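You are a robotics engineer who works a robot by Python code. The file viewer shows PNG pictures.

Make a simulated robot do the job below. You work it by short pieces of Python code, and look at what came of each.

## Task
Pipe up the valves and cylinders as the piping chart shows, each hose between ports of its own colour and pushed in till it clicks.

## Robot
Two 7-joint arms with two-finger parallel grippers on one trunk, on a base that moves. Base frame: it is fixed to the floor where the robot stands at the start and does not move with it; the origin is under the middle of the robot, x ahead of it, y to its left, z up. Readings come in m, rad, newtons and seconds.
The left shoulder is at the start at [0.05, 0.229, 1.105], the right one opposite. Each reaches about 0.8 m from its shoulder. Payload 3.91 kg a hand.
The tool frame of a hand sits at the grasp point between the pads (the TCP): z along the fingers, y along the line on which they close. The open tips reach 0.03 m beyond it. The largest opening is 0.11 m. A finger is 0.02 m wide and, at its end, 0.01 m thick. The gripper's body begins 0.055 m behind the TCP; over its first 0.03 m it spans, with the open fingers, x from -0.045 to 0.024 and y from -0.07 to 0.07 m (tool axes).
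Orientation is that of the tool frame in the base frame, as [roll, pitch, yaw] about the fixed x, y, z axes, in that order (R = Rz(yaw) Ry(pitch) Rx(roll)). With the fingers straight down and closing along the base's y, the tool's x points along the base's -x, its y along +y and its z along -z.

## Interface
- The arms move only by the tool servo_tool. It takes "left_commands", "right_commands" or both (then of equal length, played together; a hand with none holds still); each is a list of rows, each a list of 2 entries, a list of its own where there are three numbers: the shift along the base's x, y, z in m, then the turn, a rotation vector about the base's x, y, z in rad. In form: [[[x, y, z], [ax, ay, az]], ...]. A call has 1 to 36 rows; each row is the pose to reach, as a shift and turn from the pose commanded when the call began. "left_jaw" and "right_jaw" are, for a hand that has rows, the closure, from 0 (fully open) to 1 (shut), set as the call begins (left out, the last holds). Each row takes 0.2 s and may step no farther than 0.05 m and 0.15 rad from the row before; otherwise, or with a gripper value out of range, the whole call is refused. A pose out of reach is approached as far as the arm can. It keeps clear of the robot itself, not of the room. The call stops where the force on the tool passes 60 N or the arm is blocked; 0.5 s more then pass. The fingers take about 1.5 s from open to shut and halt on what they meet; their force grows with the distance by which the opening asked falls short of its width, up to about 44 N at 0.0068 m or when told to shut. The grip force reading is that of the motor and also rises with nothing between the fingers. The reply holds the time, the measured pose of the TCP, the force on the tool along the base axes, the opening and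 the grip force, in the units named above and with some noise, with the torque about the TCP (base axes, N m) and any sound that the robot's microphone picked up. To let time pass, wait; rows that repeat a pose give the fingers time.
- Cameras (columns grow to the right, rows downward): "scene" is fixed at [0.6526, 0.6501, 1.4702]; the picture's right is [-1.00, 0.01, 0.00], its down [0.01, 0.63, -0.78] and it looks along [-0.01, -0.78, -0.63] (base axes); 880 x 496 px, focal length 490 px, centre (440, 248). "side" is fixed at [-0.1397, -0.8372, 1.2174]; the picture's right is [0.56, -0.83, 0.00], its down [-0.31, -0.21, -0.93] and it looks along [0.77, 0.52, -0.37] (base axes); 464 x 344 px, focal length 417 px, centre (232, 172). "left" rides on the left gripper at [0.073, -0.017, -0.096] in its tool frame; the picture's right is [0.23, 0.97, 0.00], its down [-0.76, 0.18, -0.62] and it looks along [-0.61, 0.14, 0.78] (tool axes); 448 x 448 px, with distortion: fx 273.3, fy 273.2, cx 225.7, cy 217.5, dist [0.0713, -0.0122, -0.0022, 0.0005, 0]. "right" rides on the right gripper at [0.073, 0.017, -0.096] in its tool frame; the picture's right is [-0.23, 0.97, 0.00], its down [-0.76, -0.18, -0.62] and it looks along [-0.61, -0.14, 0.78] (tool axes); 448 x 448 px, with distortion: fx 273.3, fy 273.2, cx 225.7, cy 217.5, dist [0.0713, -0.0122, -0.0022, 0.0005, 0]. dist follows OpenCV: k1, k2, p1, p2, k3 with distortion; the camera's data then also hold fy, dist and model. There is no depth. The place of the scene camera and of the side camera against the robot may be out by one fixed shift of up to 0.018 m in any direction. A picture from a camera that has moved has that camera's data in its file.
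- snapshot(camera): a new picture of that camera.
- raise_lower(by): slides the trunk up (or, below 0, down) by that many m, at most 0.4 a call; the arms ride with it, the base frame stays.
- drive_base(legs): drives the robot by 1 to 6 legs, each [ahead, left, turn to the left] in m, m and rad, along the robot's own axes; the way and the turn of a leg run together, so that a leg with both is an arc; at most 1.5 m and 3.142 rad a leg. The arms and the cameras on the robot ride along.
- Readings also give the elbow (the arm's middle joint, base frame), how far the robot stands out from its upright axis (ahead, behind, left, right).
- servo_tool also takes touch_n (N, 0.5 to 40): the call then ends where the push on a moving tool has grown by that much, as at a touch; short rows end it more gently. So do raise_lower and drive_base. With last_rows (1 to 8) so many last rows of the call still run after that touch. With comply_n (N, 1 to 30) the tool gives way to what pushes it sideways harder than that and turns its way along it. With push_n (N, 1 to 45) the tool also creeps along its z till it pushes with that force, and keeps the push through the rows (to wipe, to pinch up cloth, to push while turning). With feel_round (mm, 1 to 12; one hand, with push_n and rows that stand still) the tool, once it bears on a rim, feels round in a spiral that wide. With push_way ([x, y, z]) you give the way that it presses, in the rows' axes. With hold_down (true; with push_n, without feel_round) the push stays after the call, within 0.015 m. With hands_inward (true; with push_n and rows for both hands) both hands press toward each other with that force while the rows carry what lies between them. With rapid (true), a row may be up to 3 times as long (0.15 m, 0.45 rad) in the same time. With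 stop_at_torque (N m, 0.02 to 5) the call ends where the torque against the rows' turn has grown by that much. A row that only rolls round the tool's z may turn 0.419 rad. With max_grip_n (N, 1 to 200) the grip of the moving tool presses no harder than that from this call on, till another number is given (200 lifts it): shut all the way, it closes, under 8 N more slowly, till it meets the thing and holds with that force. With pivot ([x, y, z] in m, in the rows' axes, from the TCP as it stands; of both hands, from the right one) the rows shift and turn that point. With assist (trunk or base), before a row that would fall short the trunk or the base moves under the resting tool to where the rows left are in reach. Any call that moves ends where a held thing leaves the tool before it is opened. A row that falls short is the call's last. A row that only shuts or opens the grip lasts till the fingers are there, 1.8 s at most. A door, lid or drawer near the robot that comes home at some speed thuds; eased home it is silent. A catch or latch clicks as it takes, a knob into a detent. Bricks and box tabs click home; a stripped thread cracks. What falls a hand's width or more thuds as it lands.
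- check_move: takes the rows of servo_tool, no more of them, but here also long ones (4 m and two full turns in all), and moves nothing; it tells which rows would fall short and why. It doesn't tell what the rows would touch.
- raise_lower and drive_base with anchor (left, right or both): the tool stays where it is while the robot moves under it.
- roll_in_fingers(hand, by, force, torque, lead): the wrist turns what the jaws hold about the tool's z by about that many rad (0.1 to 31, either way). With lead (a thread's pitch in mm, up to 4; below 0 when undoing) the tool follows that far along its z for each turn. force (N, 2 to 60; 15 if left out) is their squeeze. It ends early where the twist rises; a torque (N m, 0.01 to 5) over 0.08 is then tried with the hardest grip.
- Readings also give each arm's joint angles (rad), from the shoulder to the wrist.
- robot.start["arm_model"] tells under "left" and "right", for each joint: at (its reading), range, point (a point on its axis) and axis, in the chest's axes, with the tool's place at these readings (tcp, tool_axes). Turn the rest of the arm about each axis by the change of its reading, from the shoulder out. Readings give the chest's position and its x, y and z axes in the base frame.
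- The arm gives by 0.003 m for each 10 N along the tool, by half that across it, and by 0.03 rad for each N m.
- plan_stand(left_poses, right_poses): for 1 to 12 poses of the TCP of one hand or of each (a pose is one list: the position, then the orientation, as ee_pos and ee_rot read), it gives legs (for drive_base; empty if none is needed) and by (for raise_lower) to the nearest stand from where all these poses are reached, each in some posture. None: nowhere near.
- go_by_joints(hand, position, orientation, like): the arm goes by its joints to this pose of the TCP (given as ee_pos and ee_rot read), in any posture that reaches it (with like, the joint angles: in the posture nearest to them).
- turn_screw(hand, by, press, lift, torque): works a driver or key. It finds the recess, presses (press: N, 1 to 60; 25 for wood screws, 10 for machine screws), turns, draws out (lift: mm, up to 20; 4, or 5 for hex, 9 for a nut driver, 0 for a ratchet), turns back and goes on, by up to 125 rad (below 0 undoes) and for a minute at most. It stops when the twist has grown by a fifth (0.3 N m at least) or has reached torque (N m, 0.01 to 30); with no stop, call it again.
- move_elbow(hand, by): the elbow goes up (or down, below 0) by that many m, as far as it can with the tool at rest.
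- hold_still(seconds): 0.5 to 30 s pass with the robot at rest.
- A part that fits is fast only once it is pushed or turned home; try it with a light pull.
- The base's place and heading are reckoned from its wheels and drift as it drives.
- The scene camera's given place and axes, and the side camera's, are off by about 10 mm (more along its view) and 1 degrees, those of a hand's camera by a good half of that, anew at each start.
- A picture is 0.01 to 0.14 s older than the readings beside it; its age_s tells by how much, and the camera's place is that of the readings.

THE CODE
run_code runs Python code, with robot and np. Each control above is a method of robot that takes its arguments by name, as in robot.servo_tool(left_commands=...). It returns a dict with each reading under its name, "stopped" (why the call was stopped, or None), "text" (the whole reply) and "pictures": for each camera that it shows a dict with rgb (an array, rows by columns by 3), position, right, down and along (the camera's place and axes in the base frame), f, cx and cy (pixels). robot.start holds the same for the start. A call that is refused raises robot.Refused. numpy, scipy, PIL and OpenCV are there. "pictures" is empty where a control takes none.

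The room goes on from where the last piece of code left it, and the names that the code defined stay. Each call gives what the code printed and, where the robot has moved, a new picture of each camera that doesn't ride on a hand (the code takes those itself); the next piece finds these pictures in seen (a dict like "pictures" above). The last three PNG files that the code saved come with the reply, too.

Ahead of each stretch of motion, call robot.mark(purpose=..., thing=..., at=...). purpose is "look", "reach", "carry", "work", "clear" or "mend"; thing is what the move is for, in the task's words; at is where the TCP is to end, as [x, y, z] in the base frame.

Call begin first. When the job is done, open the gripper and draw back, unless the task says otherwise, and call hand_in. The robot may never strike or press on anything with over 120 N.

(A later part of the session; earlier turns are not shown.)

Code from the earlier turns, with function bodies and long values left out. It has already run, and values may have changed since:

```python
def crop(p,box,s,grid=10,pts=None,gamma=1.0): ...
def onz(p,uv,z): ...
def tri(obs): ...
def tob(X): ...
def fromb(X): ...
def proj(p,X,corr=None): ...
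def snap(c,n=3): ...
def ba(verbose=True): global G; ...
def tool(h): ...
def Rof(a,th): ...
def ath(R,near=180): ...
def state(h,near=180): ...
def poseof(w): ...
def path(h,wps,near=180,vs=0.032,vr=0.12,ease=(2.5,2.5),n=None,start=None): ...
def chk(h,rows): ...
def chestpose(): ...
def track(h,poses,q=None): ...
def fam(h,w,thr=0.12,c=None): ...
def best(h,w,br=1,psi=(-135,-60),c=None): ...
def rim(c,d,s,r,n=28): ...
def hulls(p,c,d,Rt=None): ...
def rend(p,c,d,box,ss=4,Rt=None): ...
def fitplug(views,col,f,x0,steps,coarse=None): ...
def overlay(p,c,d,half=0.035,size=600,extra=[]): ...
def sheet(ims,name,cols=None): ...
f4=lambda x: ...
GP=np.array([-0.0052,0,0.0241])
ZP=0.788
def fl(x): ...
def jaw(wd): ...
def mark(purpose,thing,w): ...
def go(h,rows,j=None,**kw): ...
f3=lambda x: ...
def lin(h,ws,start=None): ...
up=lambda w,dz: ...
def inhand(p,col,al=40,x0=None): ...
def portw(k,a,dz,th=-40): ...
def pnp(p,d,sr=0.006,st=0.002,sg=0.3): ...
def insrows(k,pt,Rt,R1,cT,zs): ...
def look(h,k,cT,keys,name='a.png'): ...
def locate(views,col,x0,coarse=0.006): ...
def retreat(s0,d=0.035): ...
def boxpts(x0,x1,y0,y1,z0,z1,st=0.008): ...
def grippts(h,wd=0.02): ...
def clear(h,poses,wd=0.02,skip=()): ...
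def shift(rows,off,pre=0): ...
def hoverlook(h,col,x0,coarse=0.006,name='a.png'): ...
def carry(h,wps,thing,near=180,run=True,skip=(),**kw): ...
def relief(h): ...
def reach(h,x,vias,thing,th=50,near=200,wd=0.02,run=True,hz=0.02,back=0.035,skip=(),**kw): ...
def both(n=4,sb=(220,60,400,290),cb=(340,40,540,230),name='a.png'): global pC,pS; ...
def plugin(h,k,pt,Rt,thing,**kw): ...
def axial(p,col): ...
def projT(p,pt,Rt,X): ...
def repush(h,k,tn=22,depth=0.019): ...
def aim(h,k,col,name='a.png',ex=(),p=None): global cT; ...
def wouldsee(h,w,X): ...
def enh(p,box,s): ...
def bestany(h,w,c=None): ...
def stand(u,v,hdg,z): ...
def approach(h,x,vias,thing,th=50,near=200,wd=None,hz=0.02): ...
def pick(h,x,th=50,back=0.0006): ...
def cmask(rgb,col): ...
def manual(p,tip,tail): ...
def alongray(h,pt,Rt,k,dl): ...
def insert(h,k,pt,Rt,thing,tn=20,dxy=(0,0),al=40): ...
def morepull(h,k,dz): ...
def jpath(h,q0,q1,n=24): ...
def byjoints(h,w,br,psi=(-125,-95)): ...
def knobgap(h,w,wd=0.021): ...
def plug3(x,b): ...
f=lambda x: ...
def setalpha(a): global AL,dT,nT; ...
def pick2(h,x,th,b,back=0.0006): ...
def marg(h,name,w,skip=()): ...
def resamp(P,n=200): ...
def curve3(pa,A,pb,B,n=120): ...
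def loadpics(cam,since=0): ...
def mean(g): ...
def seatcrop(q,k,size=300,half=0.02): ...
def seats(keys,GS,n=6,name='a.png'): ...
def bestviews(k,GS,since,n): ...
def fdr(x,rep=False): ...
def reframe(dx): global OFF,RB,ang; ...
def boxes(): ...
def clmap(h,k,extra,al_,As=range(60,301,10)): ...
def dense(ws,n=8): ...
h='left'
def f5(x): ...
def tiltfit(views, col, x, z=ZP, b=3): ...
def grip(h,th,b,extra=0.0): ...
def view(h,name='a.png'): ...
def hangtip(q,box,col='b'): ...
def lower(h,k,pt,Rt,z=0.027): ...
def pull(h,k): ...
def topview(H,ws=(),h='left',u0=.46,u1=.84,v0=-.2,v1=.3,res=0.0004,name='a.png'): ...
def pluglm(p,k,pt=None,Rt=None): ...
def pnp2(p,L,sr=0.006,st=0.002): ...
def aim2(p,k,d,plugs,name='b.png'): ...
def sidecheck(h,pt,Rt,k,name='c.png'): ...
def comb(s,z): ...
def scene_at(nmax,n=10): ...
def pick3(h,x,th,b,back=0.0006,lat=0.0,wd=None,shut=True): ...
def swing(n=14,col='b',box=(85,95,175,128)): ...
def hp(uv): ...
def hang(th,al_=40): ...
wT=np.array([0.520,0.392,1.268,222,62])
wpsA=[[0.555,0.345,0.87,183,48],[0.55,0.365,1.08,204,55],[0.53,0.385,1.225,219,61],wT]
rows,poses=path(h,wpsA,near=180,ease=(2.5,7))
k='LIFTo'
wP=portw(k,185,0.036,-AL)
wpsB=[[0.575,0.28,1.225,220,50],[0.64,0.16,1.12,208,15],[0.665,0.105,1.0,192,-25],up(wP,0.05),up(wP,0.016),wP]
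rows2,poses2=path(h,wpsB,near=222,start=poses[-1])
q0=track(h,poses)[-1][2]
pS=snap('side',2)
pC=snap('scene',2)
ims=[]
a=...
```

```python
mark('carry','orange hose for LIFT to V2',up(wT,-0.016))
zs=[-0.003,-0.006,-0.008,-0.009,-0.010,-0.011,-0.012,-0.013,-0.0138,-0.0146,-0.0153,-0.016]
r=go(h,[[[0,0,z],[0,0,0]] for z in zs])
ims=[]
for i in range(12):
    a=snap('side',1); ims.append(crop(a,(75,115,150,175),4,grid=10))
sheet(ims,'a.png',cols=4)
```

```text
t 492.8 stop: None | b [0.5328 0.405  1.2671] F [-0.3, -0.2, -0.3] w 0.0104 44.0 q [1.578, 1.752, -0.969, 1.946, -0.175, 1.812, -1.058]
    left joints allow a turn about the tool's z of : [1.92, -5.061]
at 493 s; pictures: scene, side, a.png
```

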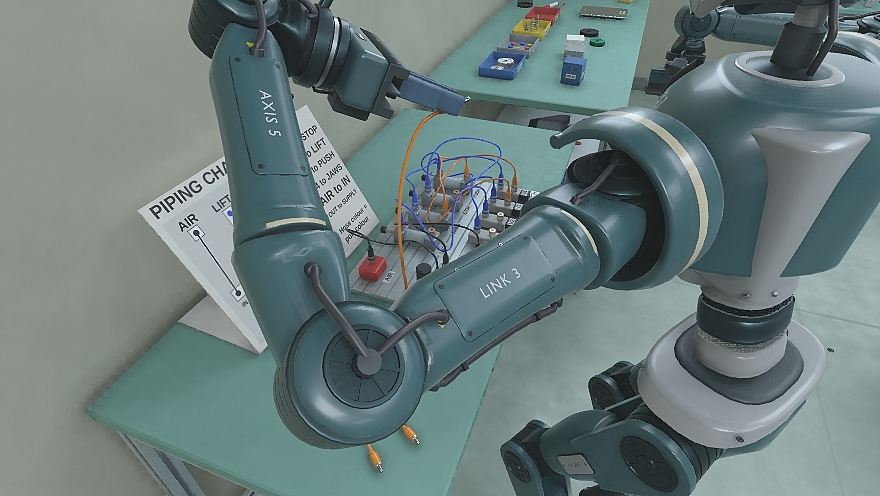

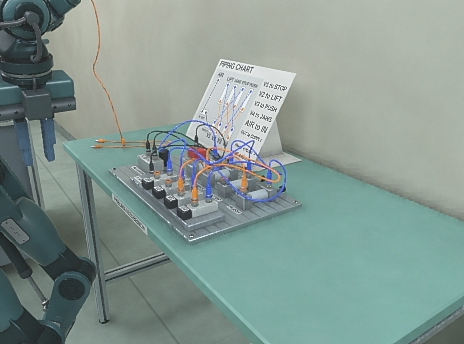

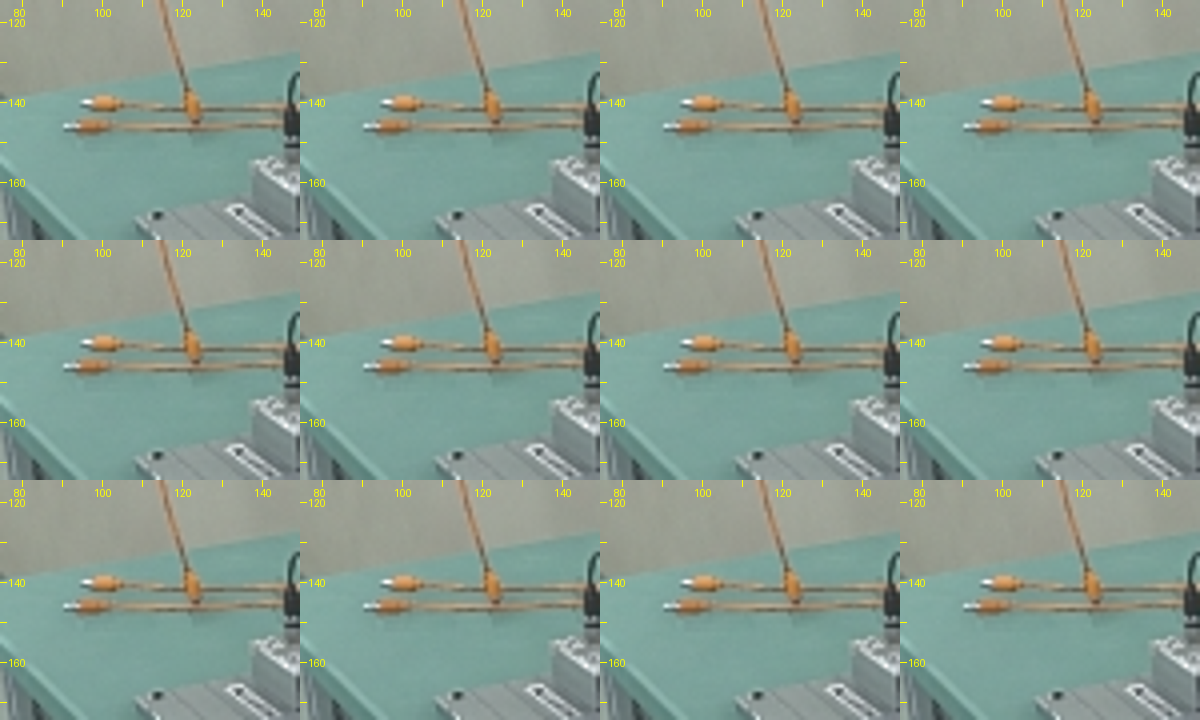

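```python
pS=snap('side',8)
sheet([crop(pS,(85,125,150,165),16,grid=5)],'a.png')
print('tip',tob(onz(pS,(123.6,147.2),0.782)),'leg',tob(onz(pS,(123.5,145.8),0.784)), state(h,222))
wpsB=[[0.507,0.315,1.254,222,62],[0.555,0.235,1.205,219,50],[0.635,0.145,1.10,207,14],[0.665,0.103,0.99,191,-27],up(wP,0.05),up(wP,0.016),wP]
rows2,poses2=path(h,wpsB,near=222,vs=0.028,ease=(5,2.5))
print(len(rows2),chk(h,rows2),clear(h,poses2,0.012))
for (e,m,q,el),(p_,R_) in zip(track(h,poses2),poses2):
    g=tob(p_+R_@GP); a_,t_=ath(R_,200); z,o=hang(t_,AL); hp=g[:2]-o*np.array([np.cos(np.radians(a_)),np.sin(np.radians(a_))])
    print(round(m,2),np.round(q,2),np.round(g,3),round(a_),round(t_),'hang',np.round(hp,3),round(np.linalg.norm(g-[0.575,0.41,0.785]),3))
```

```text
tip [0.6129 0.4702 0.782 ] leg [0.616  0.4789 0.784 ] [  0.5188   0.3929   1.2521 221.9193  62.3399]
28 every row is in reach {'body': (46.0, 'V1bplug', 27), 'cam': (50.1, 'V1o', 27), 'wrist': (78.4, 'V1bplug', 27), 'fing': (24.0, 'LIFTo', 27)}
0.2 [ 1.57  1.75 -0.96  1.95 -0.17  1.8  -1.05] [0.517 0.389 1.252] 222 62 hang [0.554 0.422] 0.471
0.24 [ 1.57  1.73 -0.94  1.97 -0.17  1.77 -1.03] [0.514 0.38  1.253] 222 62 hang [0.551 0.413] 0.473
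0.28 [ 1.56  1.7  -0.93  1.99 -0.18  1.73 -1.01] [0.511 0.365 1.253] 222 62 hang [0.547 0.398] 0.475
0.34 [ 1.55  1.65 -0.91  2.02 -0.2   1.67 -0.98] [0.508 0.345 1.254] 222 62 hang [0.545 0.378] 0.478
0.41 [ 1.55  1.57 -0.9   2.03 -0.24  1.6  -0.93] [0.507 0.32  1.254] 222 62 hang [0.544 0.353] 0.482
0.45 [ 1.55  1.48 -0.9   2.03 -0.31  1.56 -0.89] [0.511 0.295 1.25 ] 222 61 hang [0.549 0.328] 0.483
0.45 [ 1.55  1.39 -0.92  2.   -0.4   1.56 -0.88] [0.523 0.274 1.238] 221 58 hang [0.562 0.308] 0.476
0.43 [ 1.56  1.31 -0.95  1.96 -0.49  1.58 -0.88] [0.538 0.257 1.224] 220 55 hang [0.578 0.29 ] 0.466
0.4 [ 1.57  1.23 -1.    1.92 -0.58  1.6  -0.89] [0.552 0.239 1.209] 219 51 hang [0.593 0.273] 0.457
0.38 [ 1.59  1.15 -1.05  1.87 -0.67  1.63 -0.9 ] [0.565 0.222 1.193] 218 47 hang [0.609 0.256] 0.45
0.34 [ 1.63  1.07 -1.11  1.82 -0.76  1.67 -0.92] [0.58  0.205 1.178] 216 42 hang [0.625 0.239] 0.443
0.31 [ 1.67  0.99 -1.18  1.77 -0.85  1.7  -0.96] [0.594 0.189 1.161] 215 36 hang [0.642 0.222] 0.436
0.29 [ 1.71  0.92 -1.26  1.73 -0.94  1.72 -1.01] [0.608 0.175 1.144] 212 30 hang [0.658 0.206] 0.43
0.29 [ 1.74  0.86 -1.34  1.7  -1.03  1.72 -1.05] [0.621 0.161 1.126] 210 23 hang [0.672 0.192] 0.425
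0.29 [ 1.78  0.8  -1.43  1.68 -1.11  1.71 -1.09] [0.631 0.15  1.109] 208 17 hang [0.684 0.179] 0.419
0.31 [ 1.81  0.75 -1.5   1.68 -1.19  1.69 -1.11] [0.638 0.141 1.092] 206 11 hang [0.693 0.168] 0.413
0.34 [ 1.84  0.7  -1.58  1.7  -1.27  1.67 -1.13] [0.644 0.133 1.076] 204 5 hang [0.7   0.157] 0.408
0.36 [ 1.86  0.66 -1.65  1.71 -1.35  1.64 -1.13] [0.65  0.126 1.061] 201 -1 hang [0.706 0.148] 0.404
0.39 [ 1.87  0.61 -1.71  1.74 -1.44  1.62 -1.12] [0.655 0.119 1.046] 199 -7 hang [0.711 0.138] 0.399
0.42 [ 1.88  0.57 -1.78  1.77 -1.53  1.59 -1.1 ] [0.659 0.113 1.031] 197 -13 hang [0.715 0.13 ] 0.394
0.44 [ 1.88  0.53 -1.84  1.8  -1.63  1.57 -1.06] [0.662 0.108 1.014] 194 -19 hang [0.718 0.122] 0.389
0.46 [ 1.87  0.48 -1.9   1.84 -1.75  1.55 -1.01] [0.665 0.104 0.996] 192 -25 hang [0.72  0.115] 0.382
0.47 [ 1.85  0.44 -1.97  1.87 -1.87  1.54 -0.95] [0.666 0.101 0.976] 189 -31 hang [0.72 0.11] 0.374
0.46 [ 1.82  0.38 -2.04  1.9  -2.    1.55 -0.88] [0.667 0.098 0.955] 187 -37 hang [0.72  0.104] 0.367
0.46 [ 1.77  0.34 -2.1   1.9  -2.11  1.55 -0.81] [0.668 0.096 0.93 ] 185 -42 hang [0.72  0.101] 0.358
0.44 [ 1.71  0.32 -2.13  1.87 -2.17  1.53 -0.78] [0.668 0.096 0.904] 185 -42 hang [0.72  0.101] 0.348
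0.42 [ 1.66  0.31 -2.14  1.84 -2.21  1.52 -0.77] [0.668 0.096 0.884] 185 -42 hang [0.72  0.101] 0.342
0.42 [ 1.64  0.31 -2.14  1.83 -2.23  1.52 -0.77] [0.668 0.096 0.876] 185 -42 hang [0.72  0.101] 0.34
at 493 s; pictures: scene, side, a.png
```

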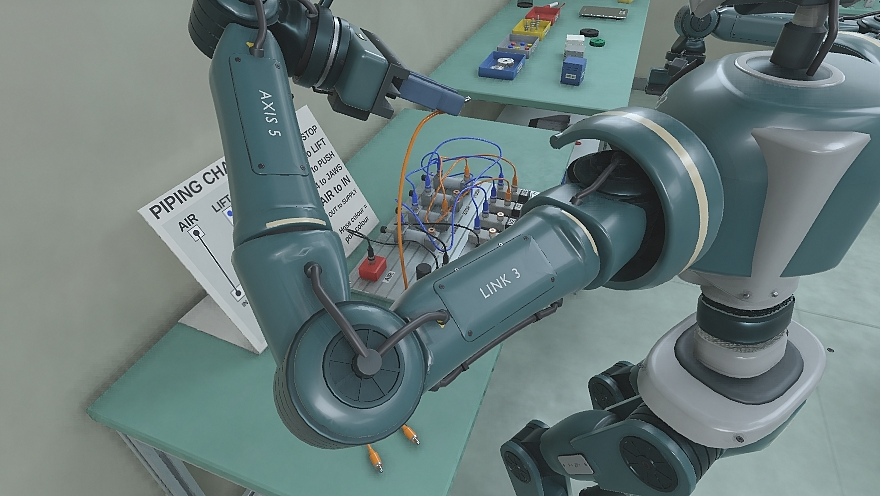

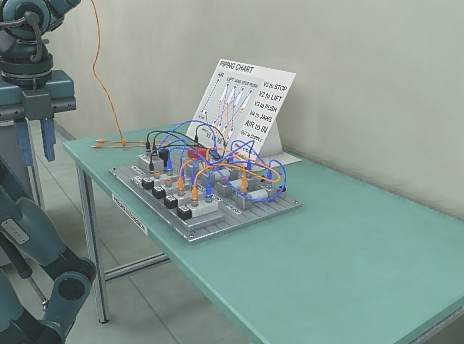

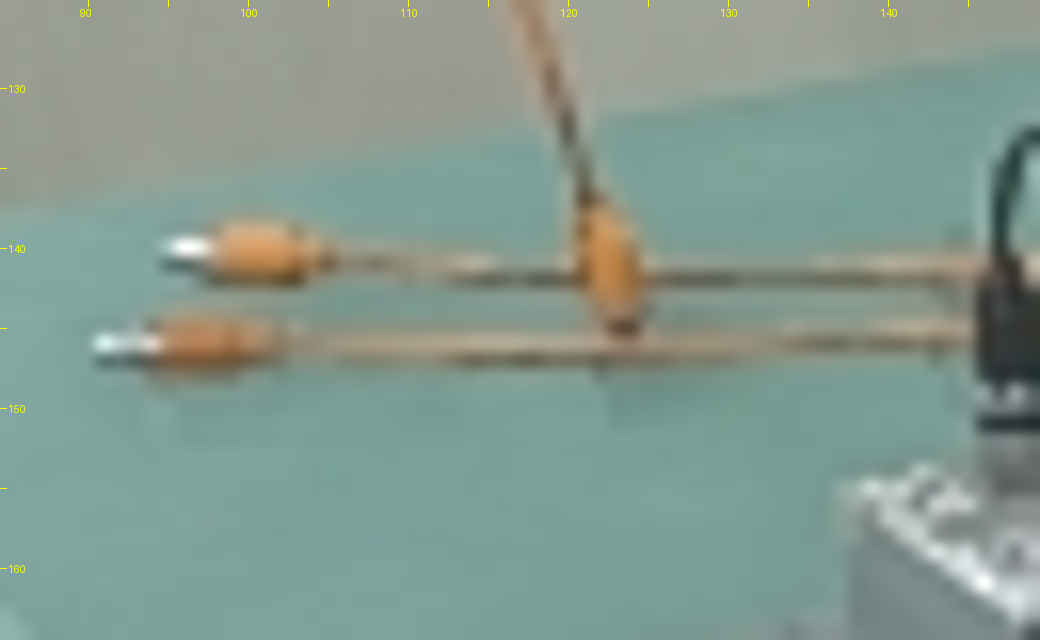

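```python
ok=carry(h,[[0.506,0.318,1.253,222,62]],'orange hose for LIFT to V2',near=222,vs=0.014,ease=(2,2))
ims=[]
for i in range(4):
    a=snap('side',2); ims.append(crop(a,(85,120,160,180),8,grid=5))
sheet(ims,'a.png',cols=2)
```

```text
8 every row is in reach {'body': (384.8, 'wall', 0), 'cam': (425.5, 'wall', 0), 'wrist': (316.3, 'wall', 0), 'fing': (394.1, 'INplug', 5)}
t 494.7 stop: None | b [0.5197 0.3291 1.2678] F [0.8, 0.9, 0.3] w 0.0104 43.8 q [1.564, 1.567, -0.92, 2.042, -0.255, 1.588, -0.93]
    left joints allow a turn about the tool's z of : [1.92, -3.84]
at 495 s; pictures: scene, side, a.png
```

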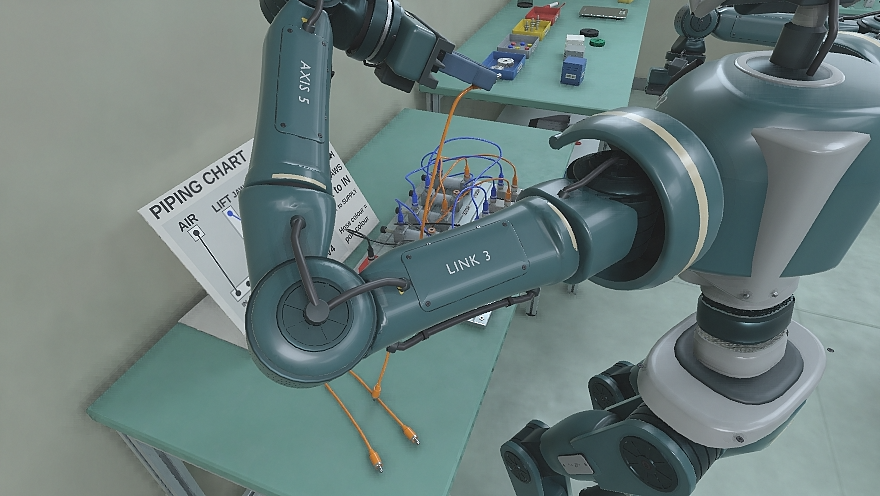

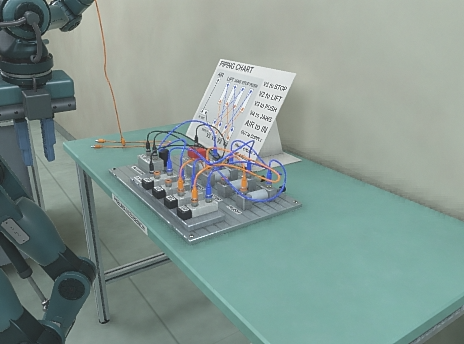

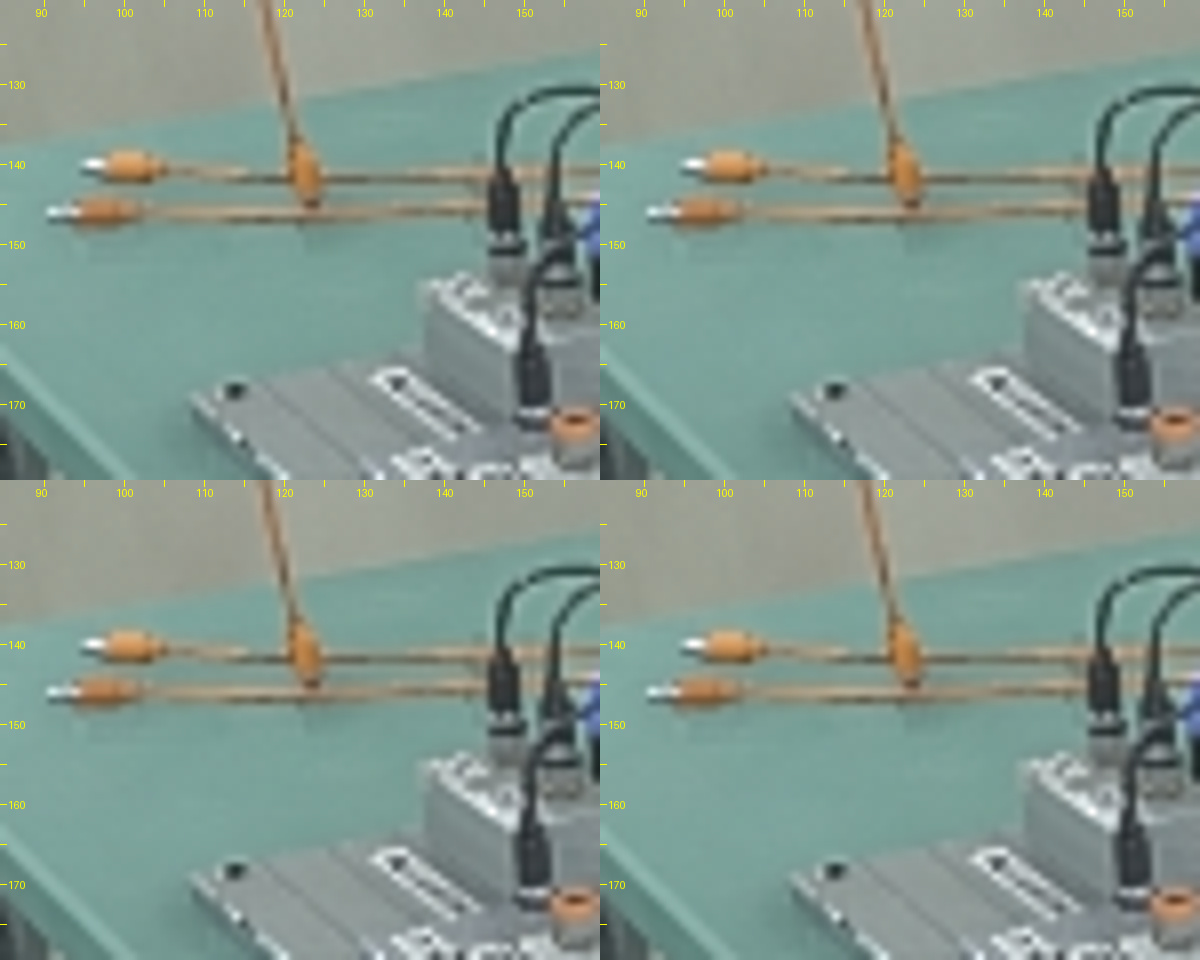

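```python
ok=carry(h,[[0.502,0.293,1.253,222,62]],'orange hose for LIFT to V2',near=222,vs=0.008,ease=(1,1))
pS=snap('side',2); pC=snap('scene',2)
sheet([crop(pS,(85,110,165,190),10,grid=5),crop(pC,(330,300,490,460),5)],'a.png')
```

```text
5 every row is in reach {'body': (393.5, 'INplug', 2), 'cam': (436.8, 'wall', 0), 'wrist': (327.6, 'wall', 0), 'fing': (391.4, 'INplug', 2)}
t 496.2 stop: None | b [0.5165 0.3071 1.2662] F [0.2, 0.4, -0.5] w 0.0104 44.1 q [1.557, 1.504, -0.916, 2.065, -0.283, 1.518, -0.895]
    left joints allow a turn about the tool's z of : [2.094, -3.84]
at 497 s; pictures: scene, side, a.png
```

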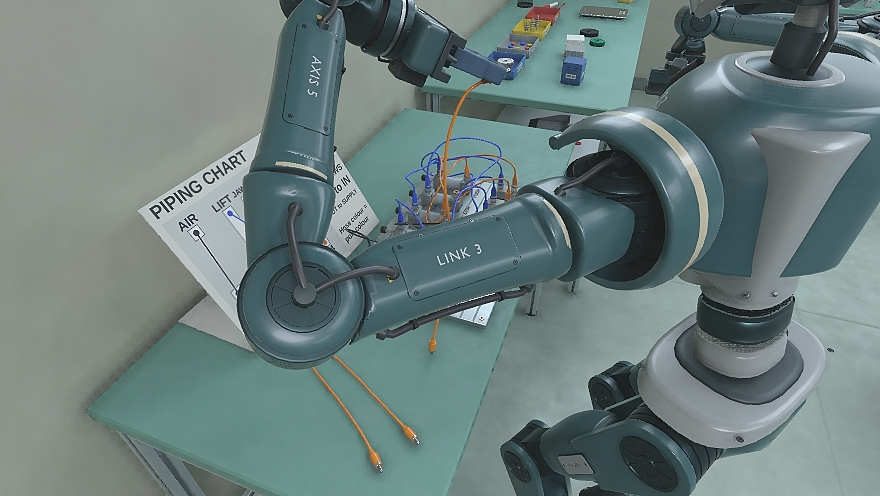

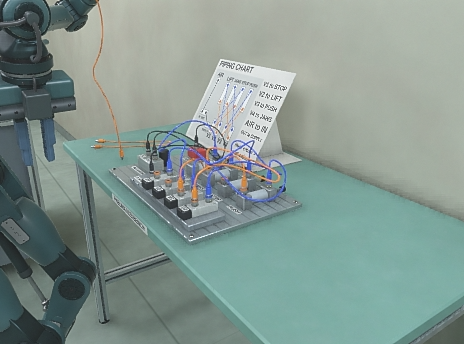

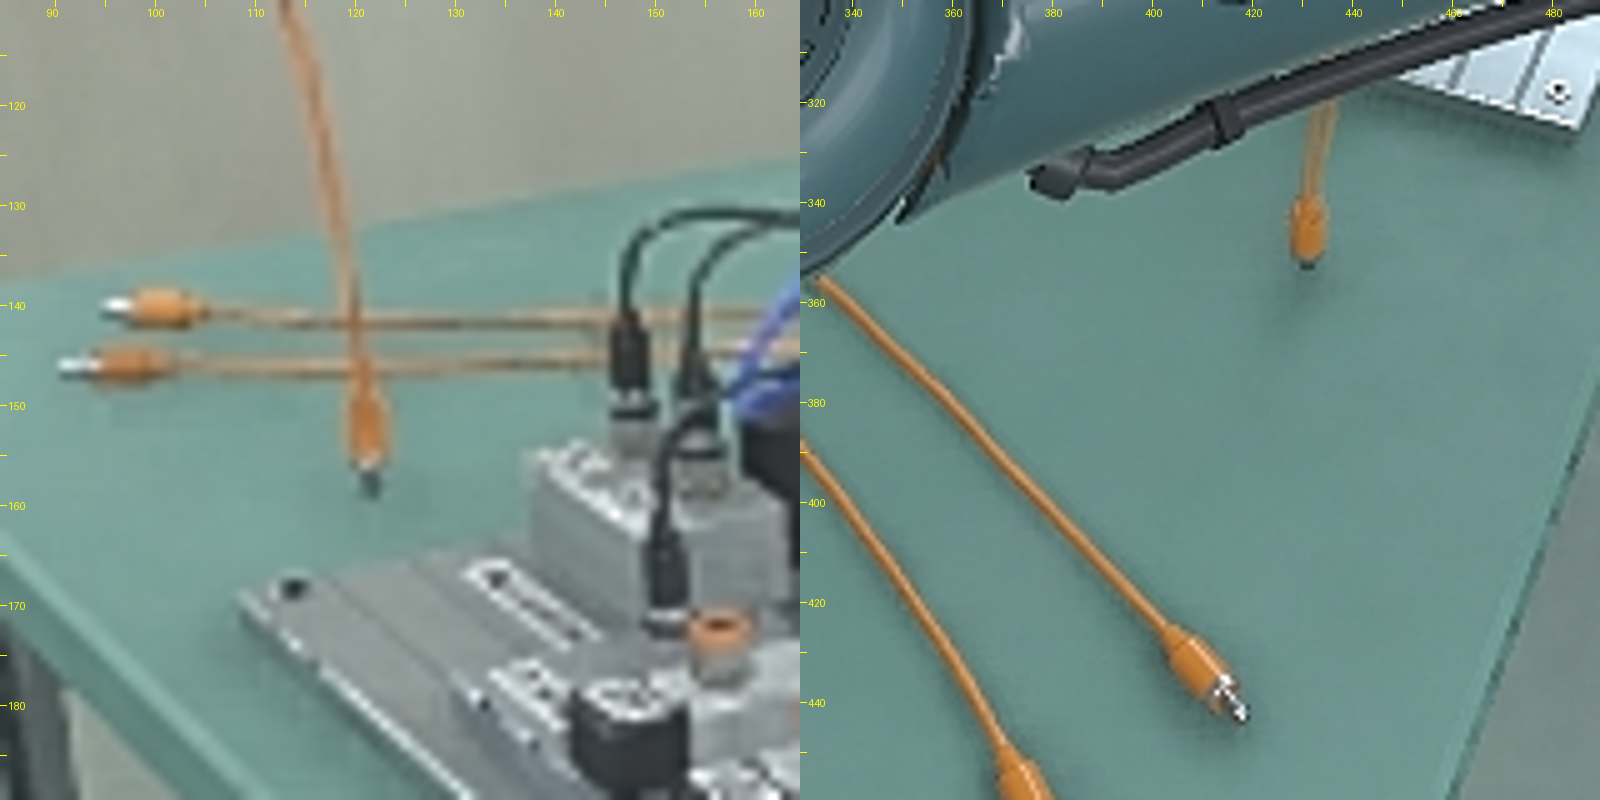

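```python
pS=snap('side',4); pC=snap('scene',4)
print('tip',tob(tri([(pS,(121.5,159.2)),(pC,(430.8,353.5))])),tob(onz(pC,(430.8,353.5),0.782)))
wpsM=[[0.520,0.335,1.258,222,62],[0.516,0.392,1.259,222,62]]
rows,poses=path(h,wpsM,near=222,vs=0.011,ease=(3,5)); print(len(rows),chk(h,rows))
mark('mend','free end of the orange hose for LIFT to V2',wpsM[-1]); r=go(h,rows)
ims=[]
for i in range(6):
    a=snap('side',1); ims.append(crop(a,(85,120,160,180),6,grid=5))
sheet(ims,'a.png',cols=3); print(state(h,222))
```

```text
tip [0.5643 0.3568 0.7832] [0.5651 0.3558 0.782 ]
14 every row is in reach
t 500.3 stop: None | b [0.5279 0.4041 1.2731] F [-0.2, 0.3, -0.5] w 0.0104 44.1 q [1.541, 1.74, -0.904, 1.946, -0.166, 1.815, -1.026]
    left joints allow a turn about the tool's z of : [1.92, -4.887]
[  0.5152   0.3903   1.2586 221.7544  61.7509]
at 500 s; pictures: scene, side, a.png
```

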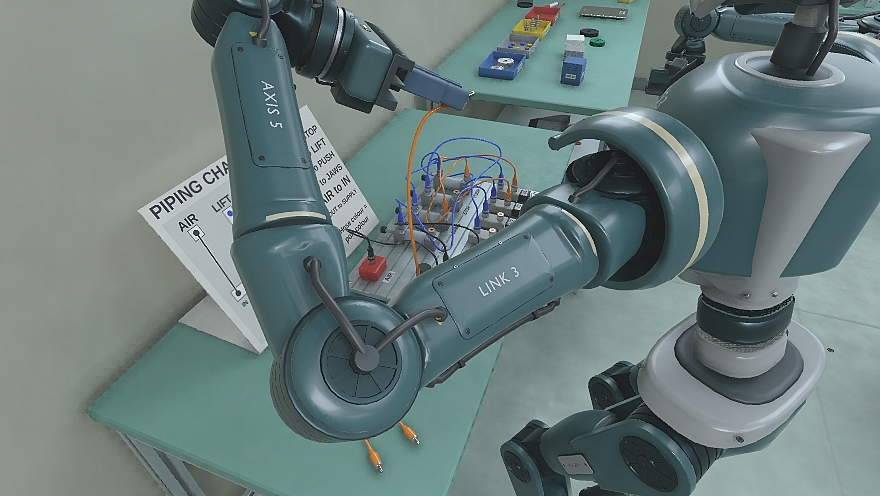

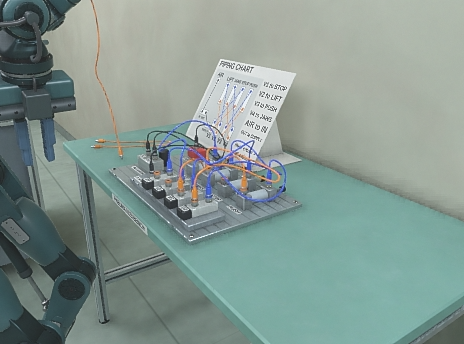

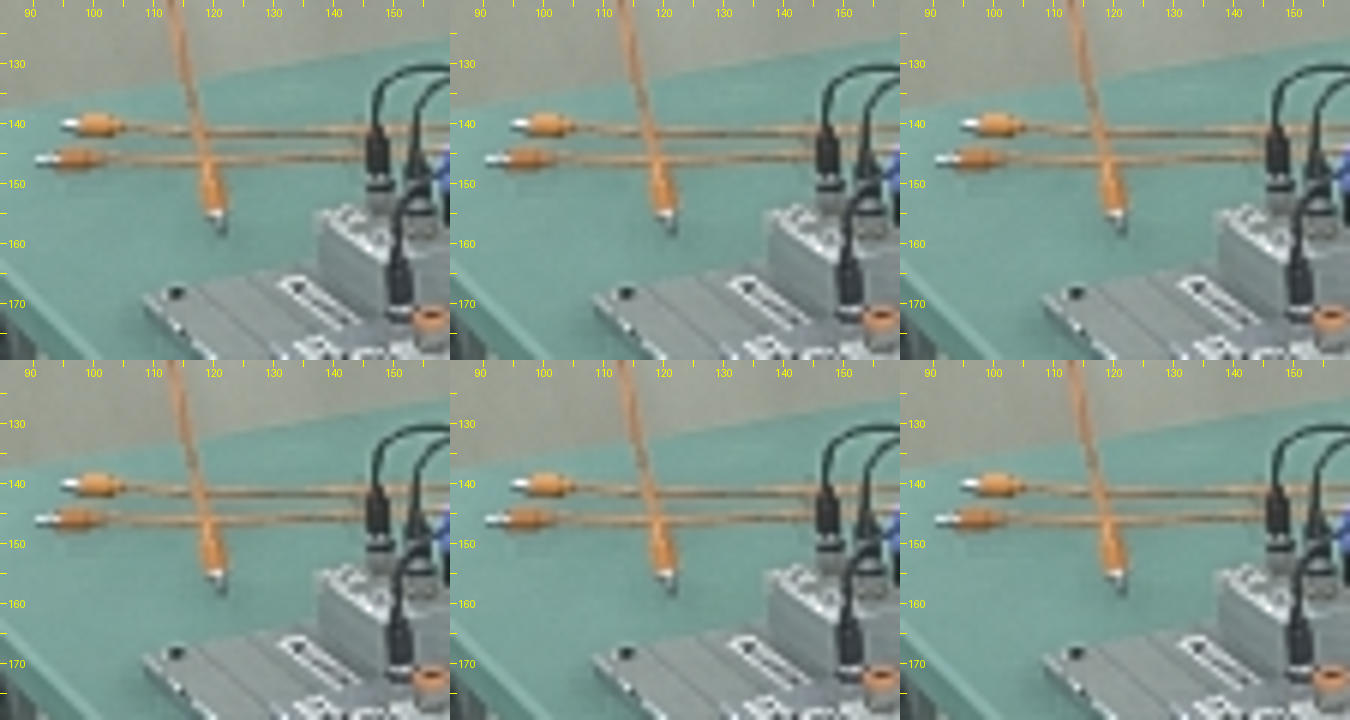

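```python
d_=fromb([0,0.006,0.003])
r=go(h,[[fl(d_*f),[0,0,0]] for f in (0.34,0.67,1.0)])
ims=[]
for i in range(9):
    a=snap('side',1); ims.append(crop(a,(85,120,160,180),6,grid=5))
sheet(ims,'a.png',cols=3); print(state(h,222))
```

```text
t 501.1 stop: None | b [0.5295 0.4106 1.2763] F [-0.2, 0.1, 0.1] w 0.0104 44.2 q [1.545, 1.751, -0.899, 1.93, -0.159, 1.838, -1.025]
    left joints allow a turn about the tool's z of : [2.094, -4.887]
[  0.5167   0.3971   1.261  221.6877  61.6906]
at 501 s; pictures: scene, side, a.png
```

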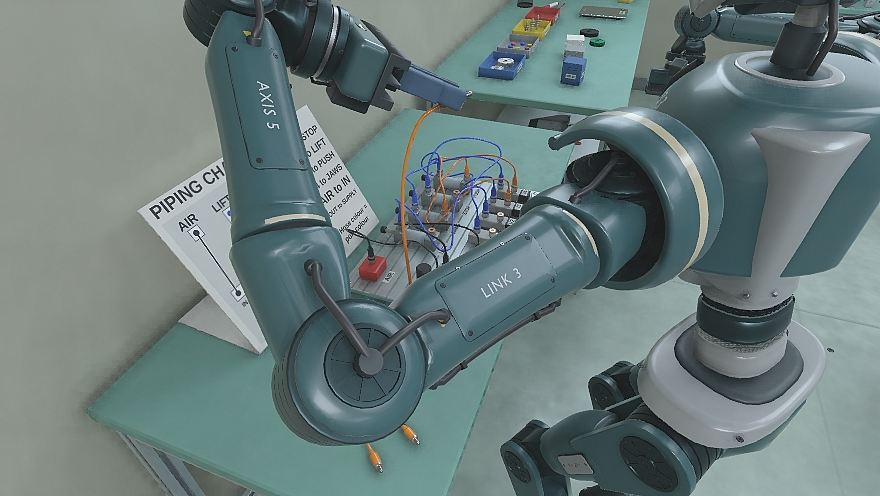

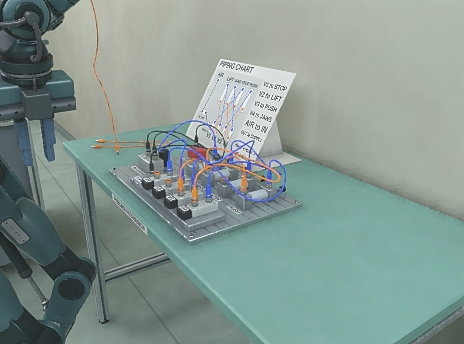

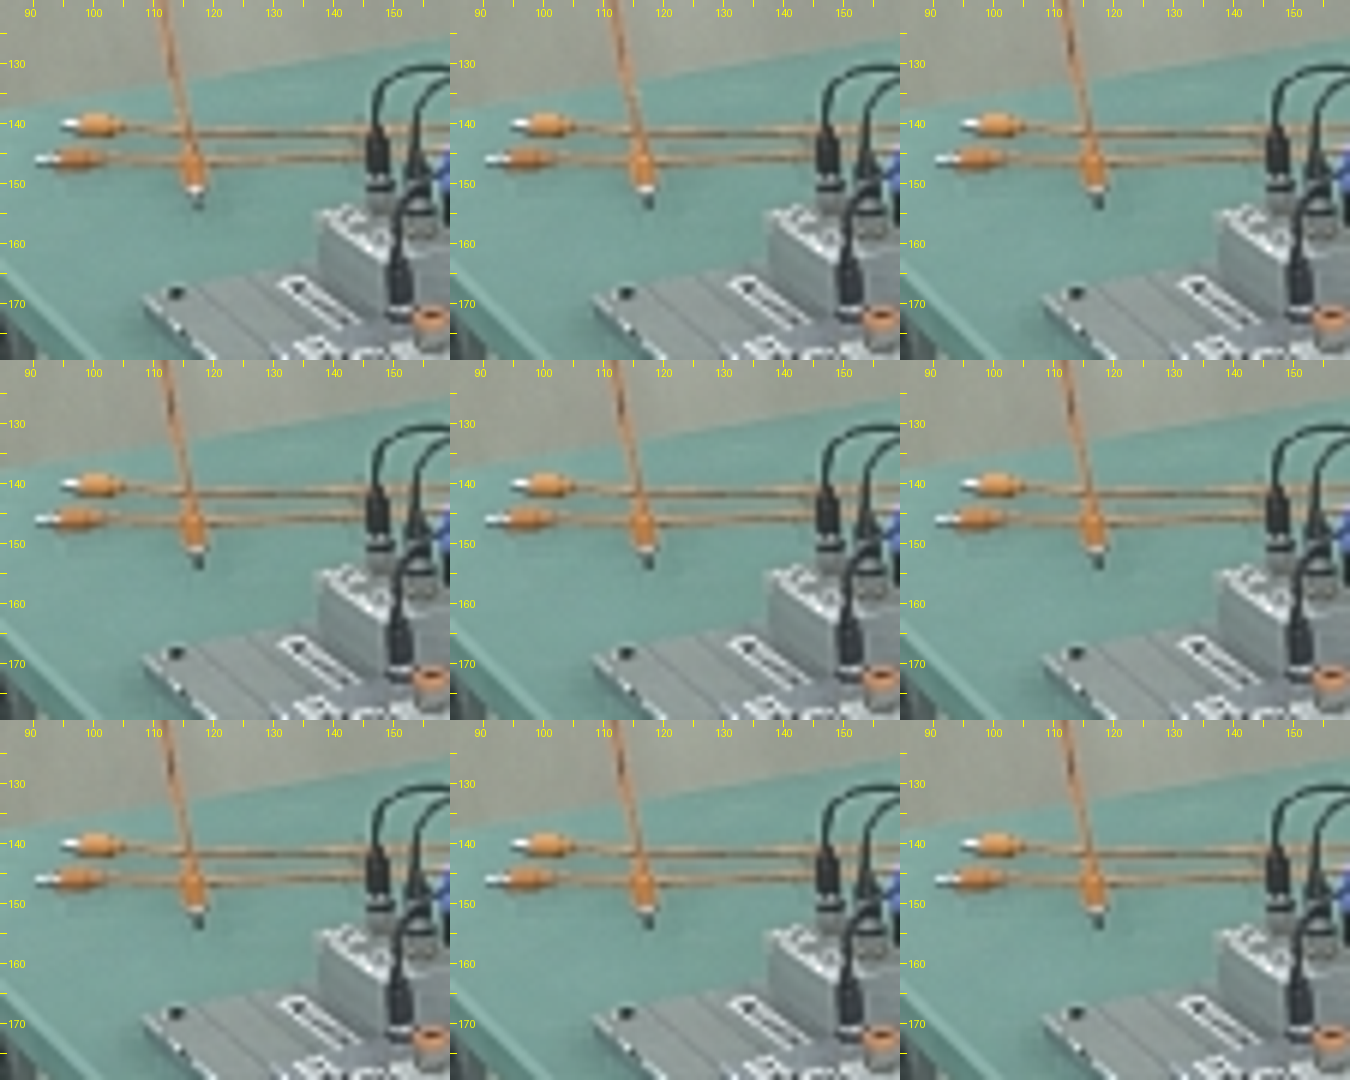

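```python
pS=snap('side',6); tp=tob(onz(pS,(117.5,154.3),0.782)); print(tp)
for a in (95,105,115,125,135,150):
    c=tp[:2]-0.021*np.array([np.cos(np.radians(a)),np.sin(np.radians(a))]); o=[]
    for th in (48,44,40):
        w=np.r_[c,ZP,a,th]; cl=clear(h,[poseof(w)],0.02); o.append((th,round(float(best(h,w,1)[0]),2),min(cl.values())[:2]))
    print(a,np.round(c,3),o)
wpsB=[[0.545,0.335,1.235,221,58],[0.60,0.225,1.17,216,40],[0.648,0.14,1.08,205,8],[0.665,0.103,0.985,191,-28],up(wP,0.05),up(wP,0.016),wP]
rows2,poses2=path(h,wpsB,near=222,vs=0.030,ease=(3,2.5))
print(len(rows2),chk(h,rows2),clear(h,poses2,0.012))
for (e,m,q,el),(p_,R_) in zip(track(h,poses2),poses2):
    g=tob(p_+R_@GP); a_,t_=ath(R_,200); z,o=hang(t_,AL); hp=g[:2]-o*np.array([np.cos(np.radians(a_)),np.sin(np.radians(a_))])
    print(round(m,2),np.round(g,3),round(a_),round(t_),'hang',np.round(hp,3),round(np.linalg.norm(np.r_[hp,g[2]]-tp),3),round(z-0.782,3),round(np.degrees(np.arctan2(*(tp[:2]-hp)[::-1]))))
```

```text
[0.5708 0.4114 0.782 ]
95 [0.573 0.39 ] [(48, 0.2, (9.2, 'INplug')), (44, 0.2, (20.8, 'INplug')), (40, 0.2, (32.1, 'INplug'))]
105 [0.576 0.391] [(48, 0.21, (8.6, 'INplug')), (44, 0.22, (20.2, 'INplug')), (40, 0.22, (31.3, 'INplug'))]
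115 [0.58  0.392] [(48, 0.24, (7.1, 'INplug')), (44, 0.25, (18.4, 'INplug')), (40, 0.26, (28.1, 'INplug'))]
125 [0.583 0.394] [(48, 0.28, (15.3, 'reg')), (44, 0.3, (22.7, 'reg')), (40, 0.31, (26.8, 'INplug'))]
135 [0.586 0.397] [(48, 0.32, (21.3, 'reg')), (44, 0.34, (27.7, 'reg')), (40, 0.36, (34.0, 'reg'))]
150 [0.589 0.401] [(48, 0.38, (29.4, 'table')), (44, 0.41, (35.3, 'table')), (40, 0.45, (41.0, 'table'))]
25 every row is in reach {'body': (46.0, 'V1bplug', 24), 'cam': (50.1, 'V1o', 24), 'wrist': (78.4, 'V1bplug', 24), 'fing': (24.0, 'LIFTo', 24)}
0.18 [0.52  0.39  1.259] 222 62 hang [0.557 0.423] 0.477 0.481 -41
0.22 [0.526 0.376 1.253] 222 61 hang [0.564 0.409] 0.471 0.481 21
0.25 [0.537 0.353 1.243] 221 59 hang [0.575 0.386] 0.462 0.48 98
0.28 [0.548 0.329 1.232] 221 57 hang [0.587 0.363] 0.453 0.479 108
0.3 [0.559 0.305 1.22 ] 220 55 hang [0.599 0.339] 0.445 0.477 112
0.3 [0.571 0.282 1.208] 219 51 hang [0.612 0.316] 0.438 0.475 113
0.29 [0.582 0.26  1.194] 218 47 hang [0.625 0.293] 0.432 0.472 115
0.28 [0.593 0.237 1.179] 217 43 hang [0.638 0.271] 0.427 0.469 116
0.27 [0.605 0.216 1.163] 215 38 hang [0.652 0.25 ] 0.422 0.466 117
0.26 [0.616 0.196 1.146] 213 32 hang [0.665 0.229] 0.418 0.462 117
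0.26 [0.627 0.178 1.128] 211 26 hang [0.678 0.209] 0.415 0.458 118
0.27 [0.636 0.162 1.111] 209 19 hang [0.689 0.192] 0.413 0.454 118
0.29 [0.643 0.149 1.094] 207 13 hang [0.698 0.176] 0.411 0.45 118
0.32 [0.649 0.139 1.077] 205 7 hang [0.704 0.164] 0.408 0.446 118
0.35 [0.653 0.13  1.061] 202 1 hang [0.709 0.153] 0.405 0.442 118
0.38 [0.656 0.123 1.046] 200 -5 hang [0.713 0.143] 0.402 0.438 118
0.4 [0.659 0.116 1.031] 198 -12 hang [0.716 0.134] 0.4 0.434 118
0.43 [0.662 0.111 1.016] 195 -18 hang [0.718 0.126] 0.397 0.431 117
0.45 [0.664 0.106 0.998] 193 -24 hang [0.719 0.118] 0.393 0.427 117
0.46 [0.665 0.102 0.979] 190 -30 hang [0.72  0.112] 0.388 0.424 116
0.46 [0.667 0.099 0.959] 188 -36 hang [0.72  0.106] 0.383 0.421 116
0.45 [0.668 0.097 0.934] 185 -41 hang [0.72  0.101] 0.376 0.418 116
0.44 [0.668 0.096 0.906] 185 -42 hang [0.72  0.101] 0.366 0.418 116
0.43 [0.668 0.096 0.885] 185 -42 hang [0.72  0.101] 0.359 0.418 116
0.42 [0.668 0.096 0.876] 185 -42 hang [0.72  0.101] 0.357 0.418 116
at 501 s; pictures: scene, side
```

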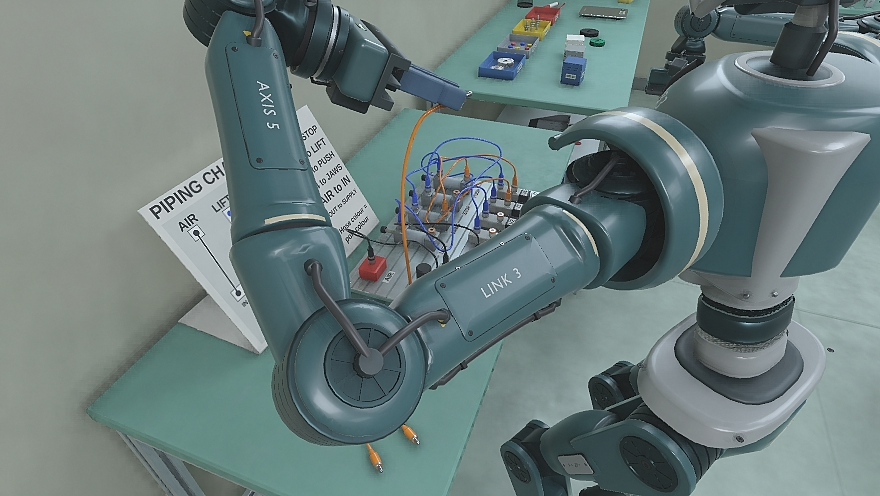

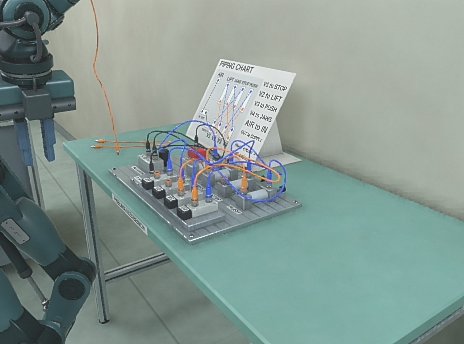

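```python
wpsB=[[0.548,0.335,1.228,221,58],[0.603,0.228,1.16,216,40],[0.648,0.143,1.07,205,8],[0.665,0.103,0.98,191,-28],up(wP,0.05),up(wP,0.016),wP]
if carry(h,wpsB,'orange hose to the orange port of LIFT',near=222,vs=0.030,ease=(3,2.5)):
    p,pt,Rt,d=aim(h,k,'o')
```

```text
25 every row is in reach {'body': (46.0, 'V1bplug', 22), 'cam': (50.1, 'V1o', 22), 'wrist': (78.4, 'V1bplug', 22), 'fing': (24.0, 'LIFTo', 22)}
t 506.8 stop: None | b [0.6454 0.0954 0.889 ] F [0.1, 0.6, -1.3] w 0.0105 44.4 q [1.421, 0.405, -1.89, 1.822, -2.4, 1.679, -0.918]
    left joints allow a turn about the tool's z of : [2.443, -4.363]
['LIFTo'] rms 0.0 rot [ 0.188  -0.1198  0.0912] shift [0.1942 0.4705 0.2044] sd [1.7639 0.4804 0.9641] 
axial 0.2 plug-port mm [ 0.0068  1.7993 34.2177] [185.  -41.5]
at 507 s; pictures: scene, side, a.png
```

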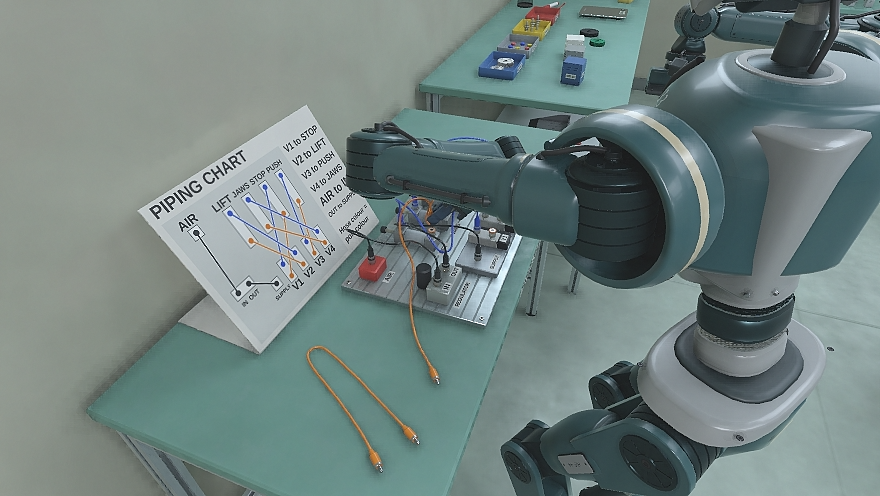

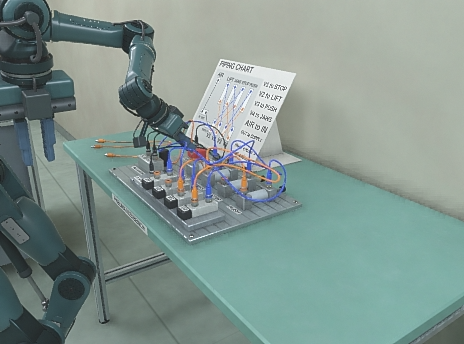

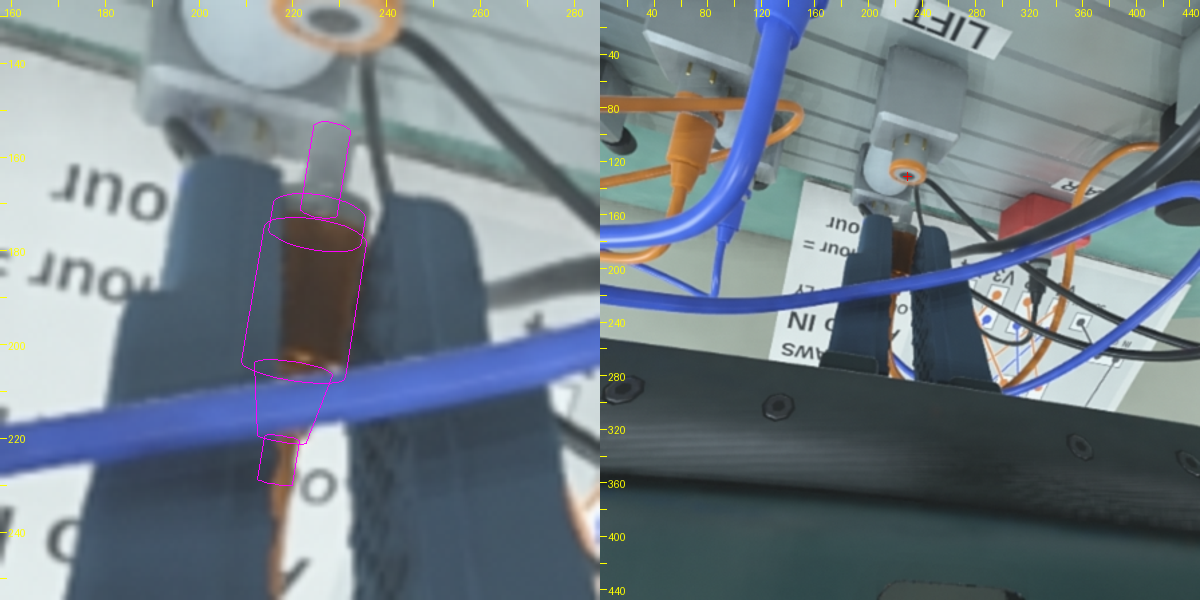

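```python
p=snap(h,6); p,pt0,Rt0,d=aim(h,k,'o',p=p)
pt,Rt=aim2(p,k,d,['JAWSo','JAWSb'])
sidecheck(h,pt,Rt,k)
```

```text
['LIFTo'] rms 0.0 rot [ 0.188  -0.1198  0.0912] shift [0.1942 0.4705 0.2044] sd [1.7639 0.4804 0.9641] 
axial 0.2 plug-port mm [ 0.0068  1.7993 34.2177] [185.  -41.5]
JAWSo 1.93 [0.6015 0.6245]
JAWSb 1.67 [ 2.7974 -7.9592]
[[-0.04, 0.03], [-0.02, -1.25], [0.53, 10.79]] rot [ 0.1266 -5.882   3.0641] shift [ 0.2314  0.3769 -0.0996] sd [0.7682 0.3524 0.4176] 
plug-port [ 0.1503  1.8191 34.0269]
at 507 s; pictures: a.png, b.png, c.png
```

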